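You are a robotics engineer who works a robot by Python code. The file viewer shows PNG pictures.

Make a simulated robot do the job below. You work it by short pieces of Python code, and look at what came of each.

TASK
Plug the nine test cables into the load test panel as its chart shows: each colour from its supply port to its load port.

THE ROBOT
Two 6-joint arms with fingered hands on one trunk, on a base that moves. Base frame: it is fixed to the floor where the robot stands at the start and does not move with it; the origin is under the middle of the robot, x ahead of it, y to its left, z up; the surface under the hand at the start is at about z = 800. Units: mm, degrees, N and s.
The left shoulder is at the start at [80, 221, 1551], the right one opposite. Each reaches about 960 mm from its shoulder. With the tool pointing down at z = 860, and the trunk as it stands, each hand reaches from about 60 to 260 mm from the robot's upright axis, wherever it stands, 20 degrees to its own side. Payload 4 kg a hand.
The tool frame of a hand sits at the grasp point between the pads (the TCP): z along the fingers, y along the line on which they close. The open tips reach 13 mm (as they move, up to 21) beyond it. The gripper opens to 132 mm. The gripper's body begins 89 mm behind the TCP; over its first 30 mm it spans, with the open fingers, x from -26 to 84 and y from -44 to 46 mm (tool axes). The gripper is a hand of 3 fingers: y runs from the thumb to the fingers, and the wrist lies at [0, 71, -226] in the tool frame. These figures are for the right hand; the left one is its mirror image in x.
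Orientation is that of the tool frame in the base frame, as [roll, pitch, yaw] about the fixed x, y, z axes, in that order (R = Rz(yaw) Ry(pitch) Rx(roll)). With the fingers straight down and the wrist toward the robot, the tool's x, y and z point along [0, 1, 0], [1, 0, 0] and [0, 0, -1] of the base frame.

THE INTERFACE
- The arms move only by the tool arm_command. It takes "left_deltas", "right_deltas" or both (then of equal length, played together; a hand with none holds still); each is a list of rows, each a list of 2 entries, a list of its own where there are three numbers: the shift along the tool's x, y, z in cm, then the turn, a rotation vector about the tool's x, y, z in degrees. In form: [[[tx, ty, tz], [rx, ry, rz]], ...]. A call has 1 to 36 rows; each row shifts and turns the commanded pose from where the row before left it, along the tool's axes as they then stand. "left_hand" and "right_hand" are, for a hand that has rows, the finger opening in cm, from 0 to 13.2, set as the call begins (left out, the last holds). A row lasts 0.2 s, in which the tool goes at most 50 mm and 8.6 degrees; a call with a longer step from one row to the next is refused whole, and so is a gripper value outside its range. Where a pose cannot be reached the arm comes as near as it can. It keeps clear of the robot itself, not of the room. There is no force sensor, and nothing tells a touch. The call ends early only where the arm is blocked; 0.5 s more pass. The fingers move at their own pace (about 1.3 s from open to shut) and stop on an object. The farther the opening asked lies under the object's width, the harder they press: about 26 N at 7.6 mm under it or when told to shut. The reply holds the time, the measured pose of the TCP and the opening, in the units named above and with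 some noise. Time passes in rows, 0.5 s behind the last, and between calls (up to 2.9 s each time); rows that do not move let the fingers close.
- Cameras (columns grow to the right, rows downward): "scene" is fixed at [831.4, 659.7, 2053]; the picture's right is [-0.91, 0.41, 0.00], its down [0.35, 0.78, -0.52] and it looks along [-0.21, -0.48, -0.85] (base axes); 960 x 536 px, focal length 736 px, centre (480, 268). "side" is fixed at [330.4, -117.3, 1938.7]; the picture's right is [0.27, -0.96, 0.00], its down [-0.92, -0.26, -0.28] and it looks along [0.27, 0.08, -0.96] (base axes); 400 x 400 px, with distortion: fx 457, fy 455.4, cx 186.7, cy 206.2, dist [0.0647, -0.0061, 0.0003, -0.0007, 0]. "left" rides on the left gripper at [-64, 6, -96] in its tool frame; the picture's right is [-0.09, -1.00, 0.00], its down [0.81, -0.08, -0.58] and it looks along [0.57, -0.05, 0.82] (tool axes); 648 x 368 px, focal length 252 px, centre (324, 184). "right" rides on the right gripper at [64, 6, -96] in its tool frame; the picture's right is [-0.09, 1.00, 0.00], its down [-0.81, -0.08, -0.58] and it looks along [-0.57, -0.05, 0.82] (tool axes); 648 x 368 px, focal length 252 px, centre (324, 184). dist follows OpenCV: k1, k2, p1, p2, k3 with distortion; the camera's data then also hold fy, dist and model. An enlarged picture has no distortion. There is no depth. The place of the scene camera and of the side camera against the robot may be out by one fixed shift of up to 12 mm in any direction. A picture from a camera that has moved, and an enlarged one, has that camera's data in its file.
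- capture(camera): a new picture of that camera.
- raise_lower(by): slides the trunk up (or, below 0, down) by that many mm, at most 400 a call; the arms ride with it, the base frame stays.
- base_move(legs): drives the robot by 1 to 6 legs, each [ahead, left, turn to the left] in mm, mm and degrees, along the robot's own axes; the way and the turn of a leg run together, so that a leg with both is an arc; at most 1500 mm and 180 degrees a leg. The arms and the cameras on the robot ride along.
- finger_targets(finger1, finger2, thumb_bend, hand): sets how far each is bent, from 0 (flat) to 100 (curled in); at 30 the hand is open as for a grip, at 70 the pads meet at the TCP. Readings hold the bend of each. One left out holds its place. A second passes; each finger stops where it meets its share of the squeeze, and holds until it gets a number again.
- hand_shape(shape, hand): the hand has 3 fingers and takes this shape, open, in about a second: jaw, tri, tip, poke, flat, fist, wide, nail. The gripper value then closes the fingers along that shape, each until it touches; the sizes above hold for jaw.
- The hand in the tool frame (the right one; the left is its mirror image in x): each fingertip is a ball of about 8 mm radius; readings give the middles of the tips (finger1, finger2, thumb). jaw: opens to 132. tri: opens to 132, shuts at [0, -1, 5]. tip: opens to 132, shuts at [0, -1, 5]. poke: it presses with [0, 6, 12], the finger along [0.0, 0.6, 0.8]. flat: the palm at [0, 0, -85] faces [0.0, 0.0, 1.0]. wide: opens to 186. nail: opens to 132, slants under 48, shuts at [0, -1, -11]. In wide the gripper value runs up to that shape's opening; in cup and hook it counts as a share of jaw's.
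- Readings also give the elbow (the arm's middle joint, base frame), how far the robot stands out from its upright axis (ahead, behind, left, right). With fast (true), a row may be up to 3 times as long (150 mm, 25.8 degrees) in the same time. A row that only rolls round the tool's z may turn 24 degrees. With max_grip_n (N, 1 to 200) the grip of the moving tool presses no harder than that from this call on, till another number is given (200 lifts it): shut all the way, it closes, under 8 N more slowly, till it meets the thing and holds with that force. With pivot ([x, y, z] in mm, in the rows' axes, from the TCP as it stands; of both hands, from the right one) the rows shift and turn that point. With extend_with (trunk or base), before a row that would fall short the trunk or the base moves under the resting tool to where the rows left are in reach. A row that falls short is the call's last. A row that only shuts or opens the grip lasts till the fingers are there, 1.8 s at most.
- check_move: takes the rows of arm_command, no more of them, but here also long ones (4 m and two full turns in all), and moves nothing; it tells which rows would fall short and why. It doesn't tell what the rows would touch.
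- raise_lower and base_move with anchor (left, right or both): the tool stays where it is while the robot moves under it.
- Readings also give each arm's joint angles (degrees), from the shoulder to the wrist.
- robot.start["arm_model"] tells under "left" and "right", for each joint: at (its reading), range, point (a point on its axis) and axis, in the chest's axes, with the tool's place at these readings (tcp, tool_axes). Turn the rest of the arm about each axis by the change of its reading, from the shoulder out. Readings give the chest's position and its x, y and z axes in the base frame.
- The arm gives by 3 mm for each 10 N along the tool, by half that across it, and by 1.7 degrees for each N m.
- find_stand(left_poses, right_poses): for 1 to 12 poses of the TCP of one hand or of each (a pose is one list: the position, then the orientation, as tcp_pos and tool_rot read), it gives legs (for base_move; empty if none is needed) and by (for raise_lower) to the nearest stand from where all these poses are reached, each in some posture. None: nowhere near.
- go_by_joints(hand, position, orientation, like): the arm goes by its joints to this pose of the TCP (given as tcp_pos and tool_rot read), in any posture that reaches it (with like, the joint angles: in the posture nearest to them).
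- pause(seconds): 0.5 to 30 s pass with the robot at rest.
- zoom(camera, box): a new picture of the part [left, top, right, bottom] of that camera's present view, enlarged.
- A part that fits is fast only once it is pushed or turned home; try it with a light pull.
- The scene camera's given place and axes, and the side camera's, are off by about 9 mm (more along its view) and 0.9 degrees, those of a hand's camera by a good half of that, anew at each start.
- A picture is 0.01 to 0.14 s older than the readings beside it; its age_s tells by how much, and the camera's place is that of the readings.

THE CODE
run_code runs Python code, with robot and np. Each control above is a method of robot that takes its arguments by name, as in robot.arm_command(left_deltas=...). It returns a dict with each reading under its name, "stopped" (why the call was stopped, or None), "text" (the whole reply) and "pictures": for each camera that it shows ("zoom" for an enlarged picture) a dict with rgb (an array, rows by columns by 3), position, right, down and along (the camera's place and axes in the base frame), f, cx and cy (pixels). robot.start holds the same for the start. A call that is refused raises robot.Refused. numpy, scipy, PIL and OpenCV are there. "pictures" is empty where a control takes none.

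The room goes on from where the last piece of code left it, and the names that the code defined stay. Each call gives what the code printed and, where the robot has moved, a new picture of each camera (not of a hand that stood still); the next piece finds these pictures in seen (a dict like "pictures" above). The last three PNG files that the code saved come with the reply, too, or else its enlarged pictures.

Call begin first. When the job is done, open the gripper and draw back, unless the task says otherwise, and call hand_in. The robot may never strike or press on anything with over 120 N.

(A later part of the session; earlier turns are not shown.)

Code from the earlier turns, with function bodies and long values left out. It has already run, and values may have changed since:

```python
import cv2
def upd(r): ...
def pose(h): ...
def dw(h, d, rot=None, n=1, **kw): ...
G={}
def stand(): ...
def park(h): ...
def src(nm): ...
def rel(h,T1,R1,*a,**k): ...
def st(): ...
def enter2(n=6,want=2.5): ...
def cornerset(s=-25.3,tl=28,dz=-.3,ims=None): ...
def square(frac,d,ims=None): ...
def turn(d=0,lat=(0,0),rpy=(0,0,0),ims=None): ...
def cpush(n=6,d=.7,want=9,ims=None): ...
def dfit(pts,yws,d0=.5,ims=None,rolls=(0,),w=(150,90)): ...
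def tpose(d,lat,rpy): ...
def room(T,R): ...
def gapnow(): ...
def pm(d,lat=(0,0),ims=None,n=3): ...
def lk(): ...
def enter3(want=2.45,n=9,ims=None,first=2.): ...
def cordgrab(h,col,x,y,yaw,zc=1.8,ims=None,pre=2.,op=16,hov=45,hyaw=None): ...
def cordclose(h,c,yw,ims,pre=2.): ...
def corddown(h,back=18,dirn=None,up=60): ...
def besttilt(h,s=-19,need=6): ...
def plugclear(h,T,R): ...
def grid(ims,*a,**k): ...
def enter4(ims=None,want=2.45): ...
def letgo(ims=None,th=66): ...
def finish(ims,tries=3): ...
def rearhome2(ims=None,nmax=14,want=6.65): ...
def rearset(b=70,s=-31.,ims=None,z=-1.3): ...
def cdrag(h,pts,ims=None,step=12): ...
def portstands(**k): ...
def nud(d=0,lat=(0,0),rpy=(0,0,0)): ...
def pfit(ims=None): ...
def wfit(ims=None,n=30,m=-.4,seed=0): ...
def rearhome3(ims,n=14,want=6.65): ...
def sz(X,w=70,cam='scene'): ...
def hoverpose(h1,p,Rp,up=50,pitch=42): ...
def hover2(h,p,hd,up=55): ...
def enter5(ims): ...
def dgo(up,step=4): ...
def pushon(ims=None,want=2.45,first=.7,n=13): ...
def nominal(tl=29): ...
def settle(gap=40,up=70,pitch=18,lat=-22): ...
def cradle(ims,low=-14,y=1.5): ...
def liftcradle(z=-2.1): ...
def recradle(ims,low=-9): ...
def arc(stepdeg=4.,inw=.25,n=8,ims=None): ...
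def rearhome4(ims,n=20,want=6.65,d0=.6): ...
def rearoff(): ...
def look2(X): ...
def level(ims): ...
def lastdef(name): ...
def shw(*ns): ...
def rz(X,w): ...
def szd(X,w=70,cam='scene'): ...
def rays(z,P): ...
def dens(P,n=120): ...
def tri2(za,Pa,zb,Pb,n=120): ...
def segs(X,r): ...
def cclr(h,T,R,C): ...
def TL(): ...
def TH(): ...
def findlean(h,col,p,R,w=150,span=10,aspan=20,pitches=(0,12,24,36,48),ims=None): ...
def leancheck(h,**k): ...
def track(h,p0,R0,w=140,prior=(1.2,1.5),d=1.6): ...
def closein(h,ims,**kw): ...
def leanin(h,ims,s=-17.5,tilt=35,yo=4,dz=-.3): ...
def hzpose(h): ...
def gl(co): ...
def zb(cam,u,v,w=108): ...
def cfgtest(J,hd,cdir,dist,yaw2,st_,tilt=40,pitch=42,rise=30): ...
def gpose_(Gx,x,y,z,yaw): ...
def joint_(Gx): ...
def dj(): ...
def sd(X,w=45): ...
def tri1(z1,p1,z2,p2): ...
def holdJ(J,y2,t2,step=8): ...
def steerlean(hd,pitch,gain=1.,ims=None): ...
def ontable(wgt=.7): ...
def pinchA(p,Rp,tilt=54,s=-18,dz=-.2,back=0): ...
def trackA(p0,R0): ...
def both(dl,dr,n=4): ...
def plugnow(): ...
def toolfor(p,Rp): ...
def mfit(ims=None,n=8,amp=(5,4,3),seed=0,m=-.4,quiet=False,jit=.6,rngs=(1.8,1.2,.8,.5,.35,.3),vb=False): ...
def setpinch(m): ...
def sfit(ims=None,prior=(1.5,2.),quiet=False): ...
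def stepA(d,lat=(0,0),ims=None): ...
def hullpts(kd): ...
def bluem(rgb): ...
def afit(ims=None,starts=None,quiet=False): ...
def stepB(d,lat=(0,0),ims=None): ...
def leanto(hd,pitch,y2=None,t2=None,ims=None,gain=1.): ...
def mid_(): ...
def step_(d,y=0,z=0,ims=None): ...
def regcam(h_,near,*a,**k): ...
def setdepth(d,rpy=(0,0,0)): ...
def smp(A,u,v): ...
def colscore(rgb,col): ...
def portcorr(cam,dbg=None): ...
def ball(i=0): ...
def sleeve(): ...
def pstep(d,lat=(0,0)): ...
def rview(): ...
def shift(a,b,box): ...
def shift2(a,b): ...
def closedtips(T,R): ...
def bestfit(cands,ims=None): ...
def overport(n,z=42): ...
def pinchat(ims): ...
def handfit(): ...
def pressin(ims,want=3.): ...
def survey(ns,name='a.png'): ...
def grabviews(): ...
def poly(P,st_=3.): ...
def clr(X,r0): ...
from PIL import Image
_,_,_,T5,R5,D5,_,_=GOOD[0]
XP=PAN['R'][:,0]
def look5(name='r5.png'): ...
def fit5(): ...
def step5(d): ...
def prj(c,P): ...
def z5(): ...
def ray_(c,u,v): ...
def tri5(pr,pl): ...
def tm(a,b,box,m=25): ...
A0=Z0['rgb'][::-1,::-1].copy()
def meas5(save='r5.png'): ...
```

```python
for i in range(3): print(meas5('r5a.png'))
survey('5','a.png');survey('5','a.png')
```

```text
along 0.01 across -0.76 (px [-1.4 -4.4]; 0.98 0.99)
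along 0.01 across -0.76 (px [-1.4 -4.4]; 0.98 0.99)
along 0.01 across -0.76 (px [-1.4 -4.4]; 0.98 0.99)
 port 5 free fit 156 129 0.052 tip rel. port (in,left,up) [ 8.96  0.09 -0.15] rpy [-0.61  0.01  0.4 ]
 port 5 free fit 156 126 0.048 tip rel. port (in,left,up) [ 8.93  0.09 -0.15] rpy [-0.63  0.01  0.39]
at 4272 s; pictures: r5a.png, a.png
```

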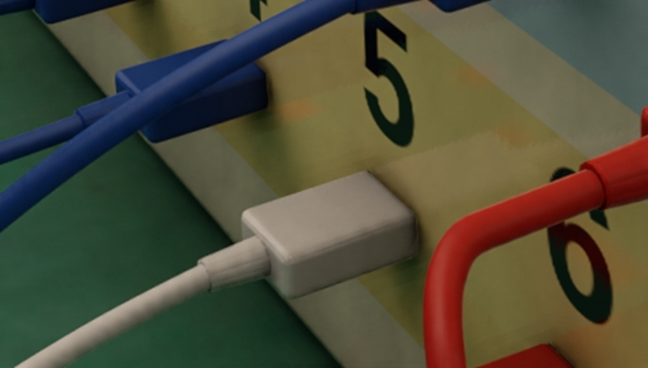

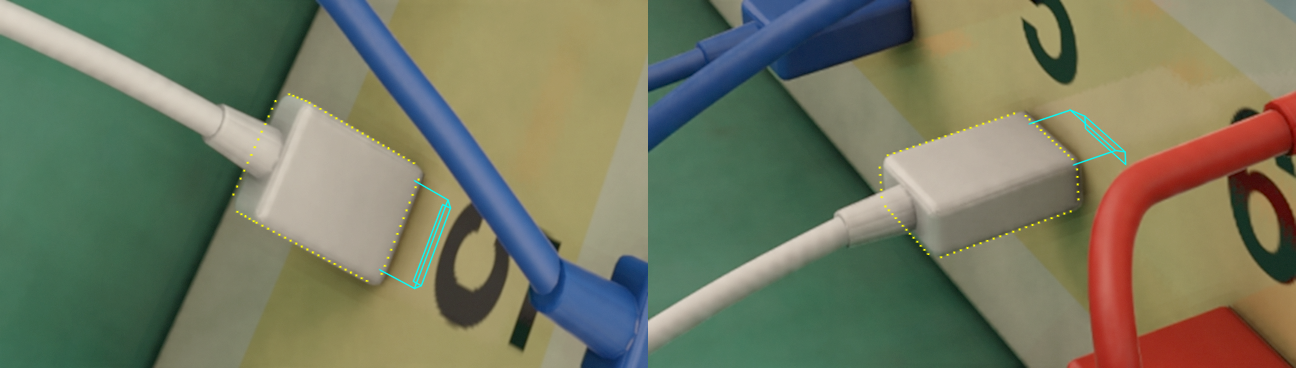

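```python
def tm2():
    B=z5()['rgb'][::-1,::-1].copy();q,_=tm(A0,B,(355,35,425,150))
    return [np.round(tm(A0,B,b)[0]-q,1).tolist() for b in[(262,240,320,312),(340,165,425,265),(190,255,240,300)]]
print(tm2())
for i in range(3):
    upd(robot.pause(seconds=10));print(tm2())
B=z5()['rgb'][::-1,::-1].copy()
im=np.hstack([cv2.resize(x[150:320,290:450],None,fx=4,fy=4,interpolation=cv2.INTER_CUBIC) for x in(A0,B)])
Image.fromarray(np.clip(im*1.5,0,255).astype(np.uint8)).save('cmp.png')
```

```text
[[-1.399999976158142, -4.400000095367432], [0.20000000298023224, -2.5999999046325684], [-0.4000000059604645, -6.699999809265137]]
[[-1.899999976158142, -4.800000190734863], [0.0, -2.700000047683716], [-1.399999976158142, -6.800000190734863]]
[[-1.899999976158142, -4.900000095367432], [0.0, -2.5999999046325684], [-1.5, -6.900000095367432]]
[[-1.899999976158142, -4.800000190734863], [0.0, -2.5999999046325684], [-1.399999976158142, -6.800000190734863]]
at 4302 s; pictures: scene, side, cmp.png
```

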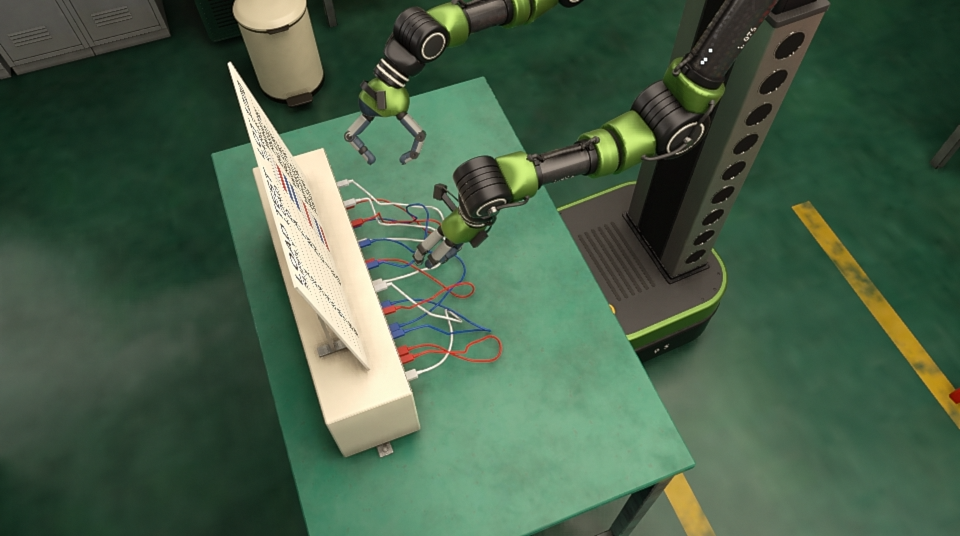

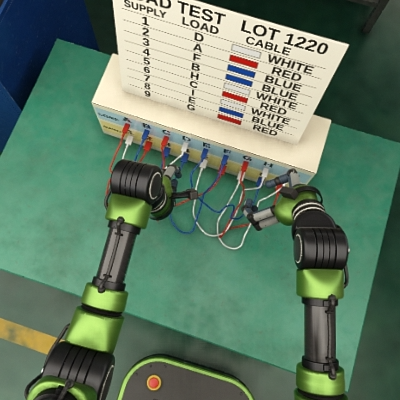

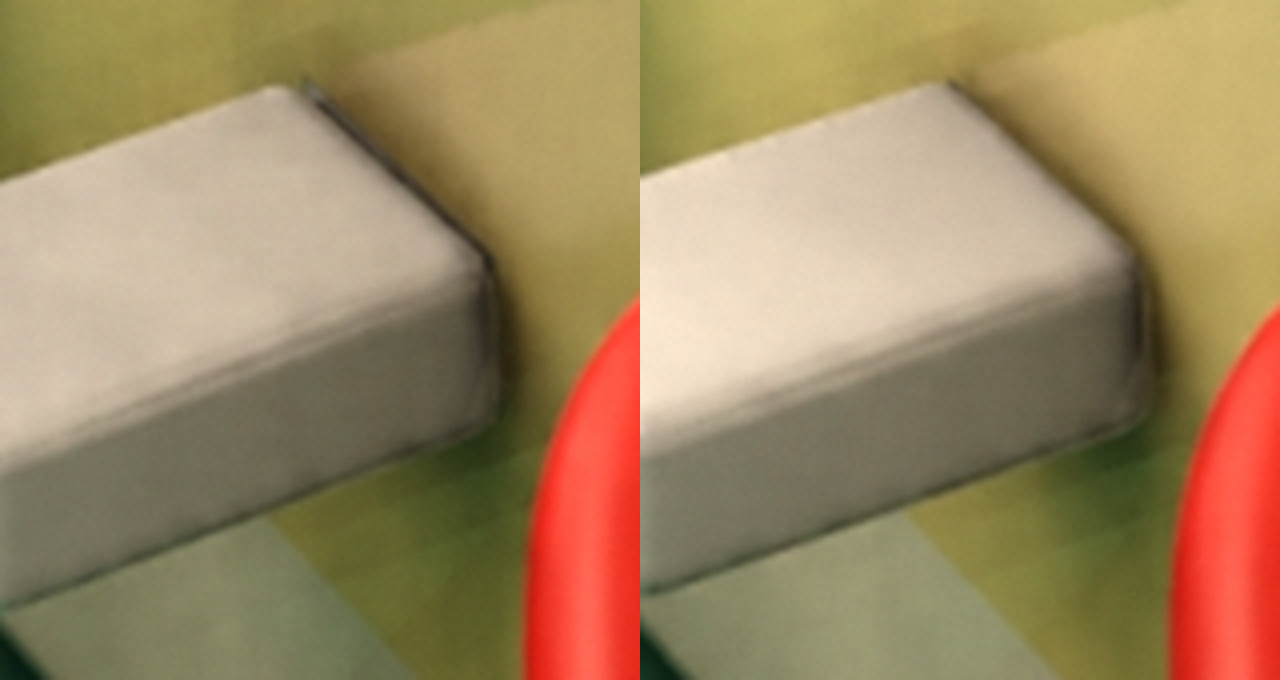

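```python
G['T'],G['RT']=pose('left')
rel('left',T5-XP*5+D5*190,R5,15)
dw('left',[-40,0,20],n=3); dw('right',[-30,0,30],n=3)
park('left'); park('right')
for hh in('left','right'):
    upd(robot.hand_shape(shape='jaw',hand=hh))
r=upd(robot.arm_command(left_deltas=[[[0,0,0],[0,0,0]]]*4,right_deltas=[[[0,0,0],[0,0,0]]]*4,left_hand=13.2,right_hand=13.2))
print(pose('left')[0],pose('right')[0],stand())
```

```text
[538.2 175.3 992. ] [ 540.8 -581.5  989.6] [  -1.  -206.7    0.3  -62.7]
at 4318 s; pictures: scene, right, left, side
```

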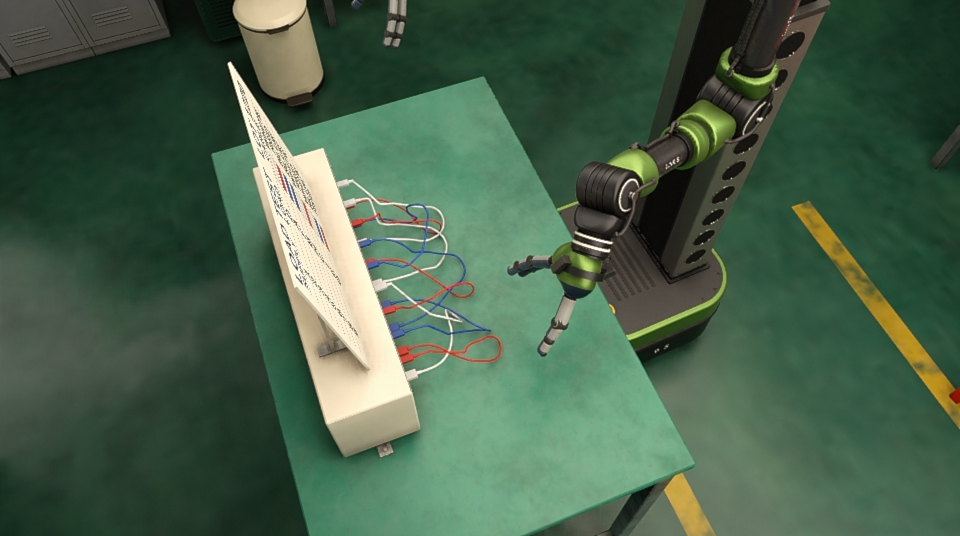

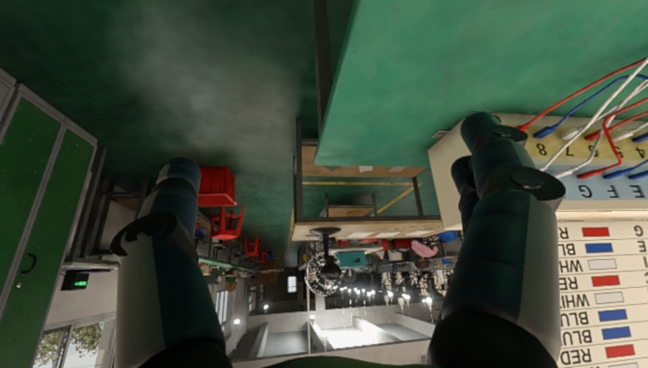

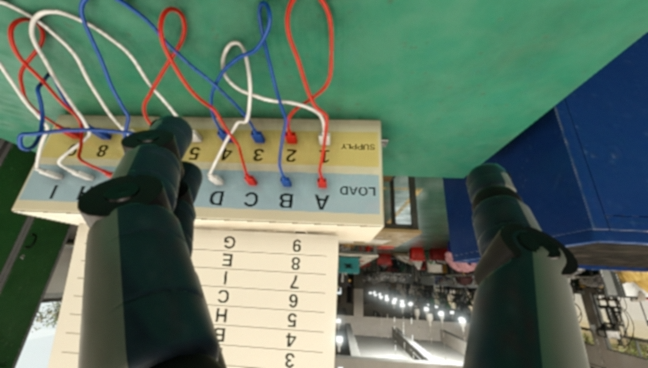

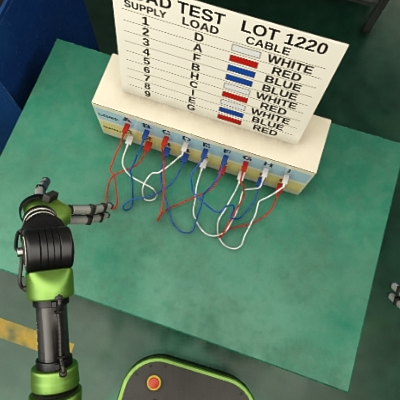

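```python
a=robot.zoom(camera='side',box=[85,0,355,270])['pictures']['zoom']['rgb'];Image.fromarray(a).resize((900,900),Image.LANCZOS).save('f1.png')
a=robot.zoom(camera='side',box=[100,105,305,255])['pictures']['zoom']['rgb'];Image.fromarray(a).resize((1200,int(1200*a.shape[0]/a.shape[1])),Image.LANCZOS).save('f2.png')
a=robot.zoom(camera='scene',box=[300,160,560,400])['pictures']['zoom']['rgb'];Image.fromarray(a).save('f3.png')
```

```text
at 4318 s; pictures: f1.png, f2.png, f3.png
```

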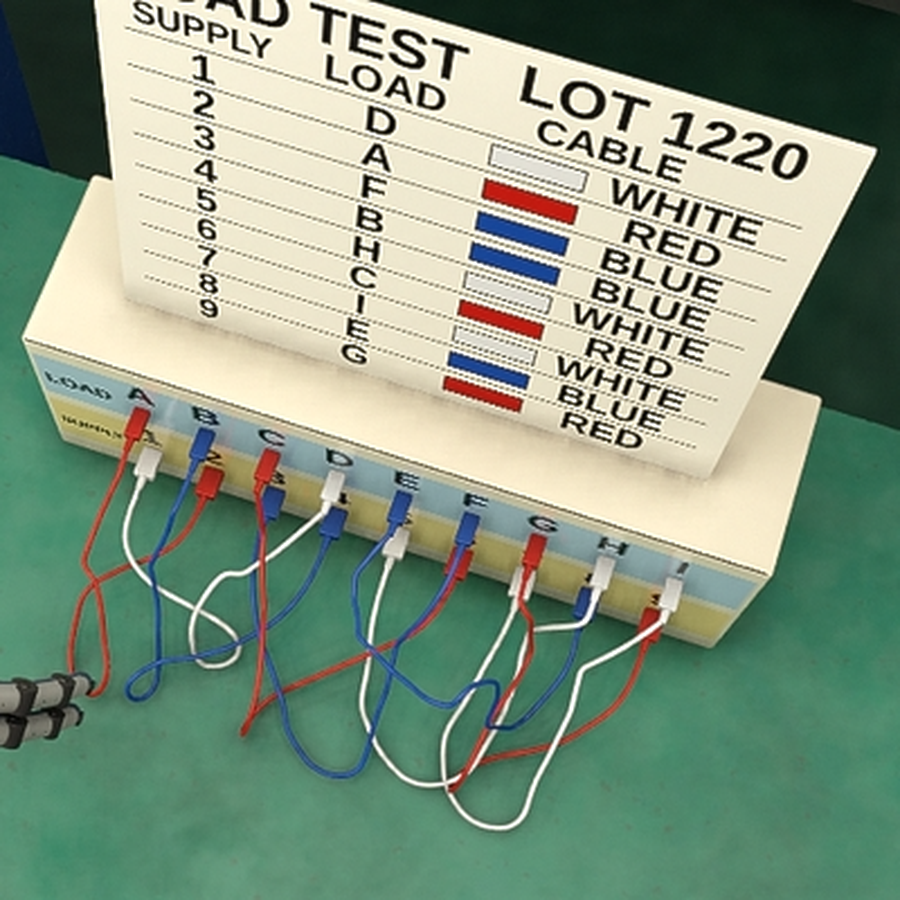

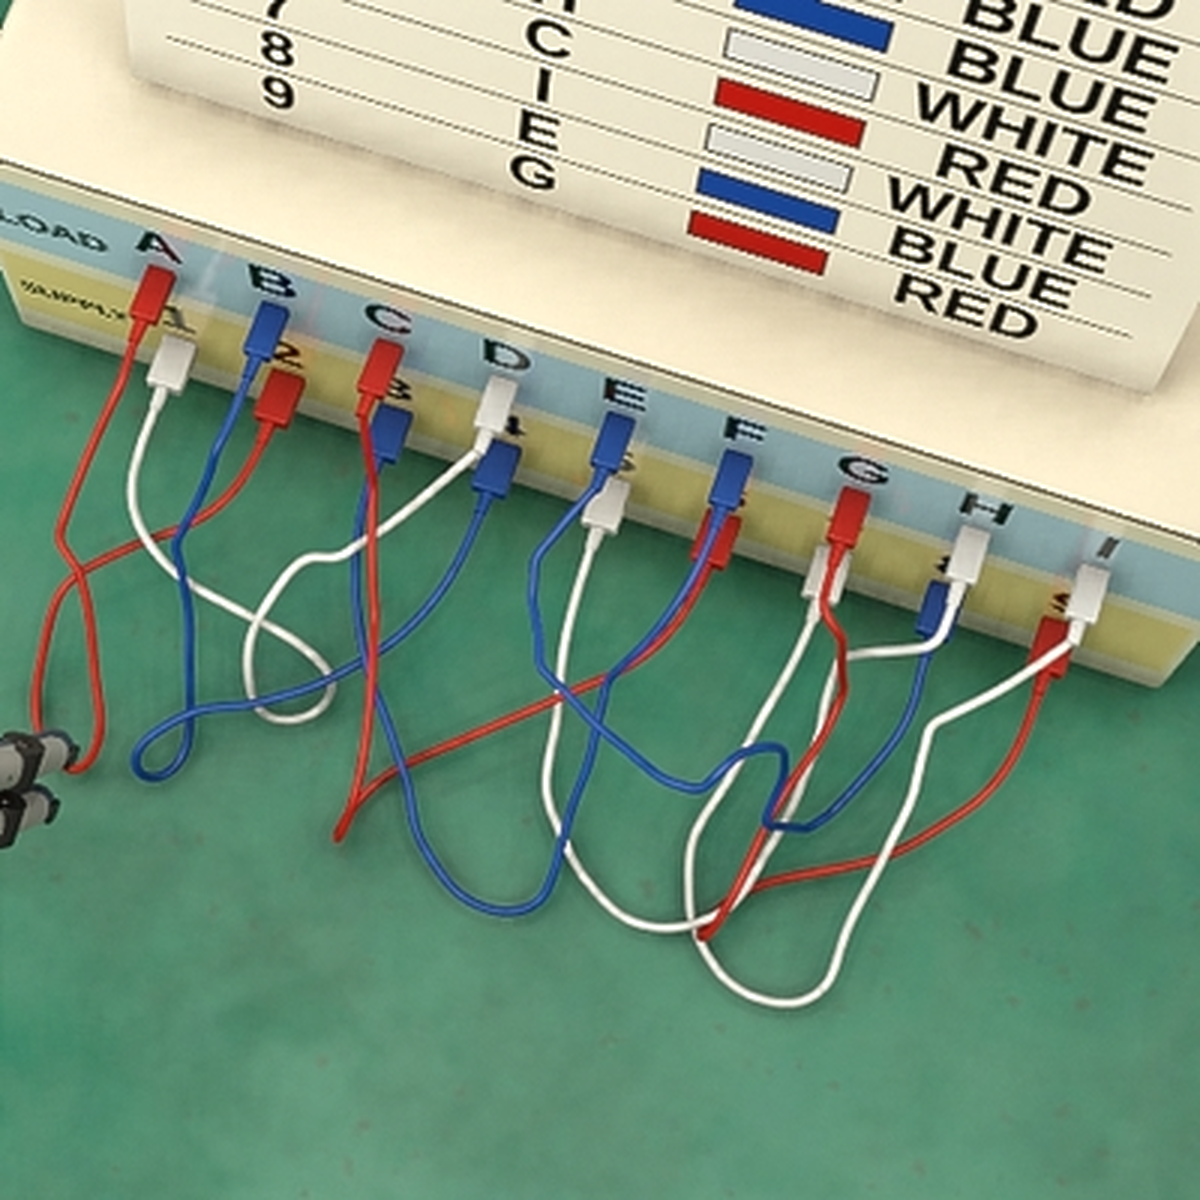

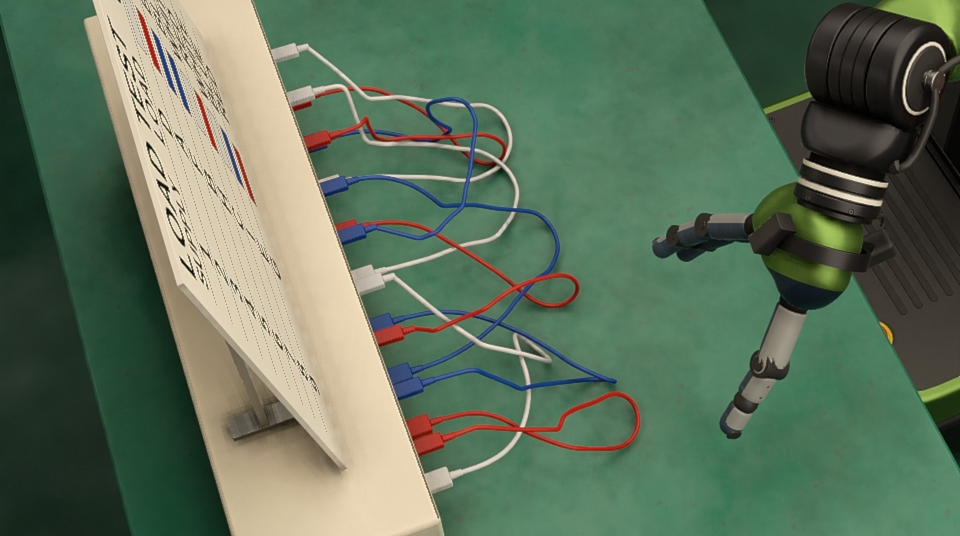

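Request:
hand_in()

```text
Handed in.
```

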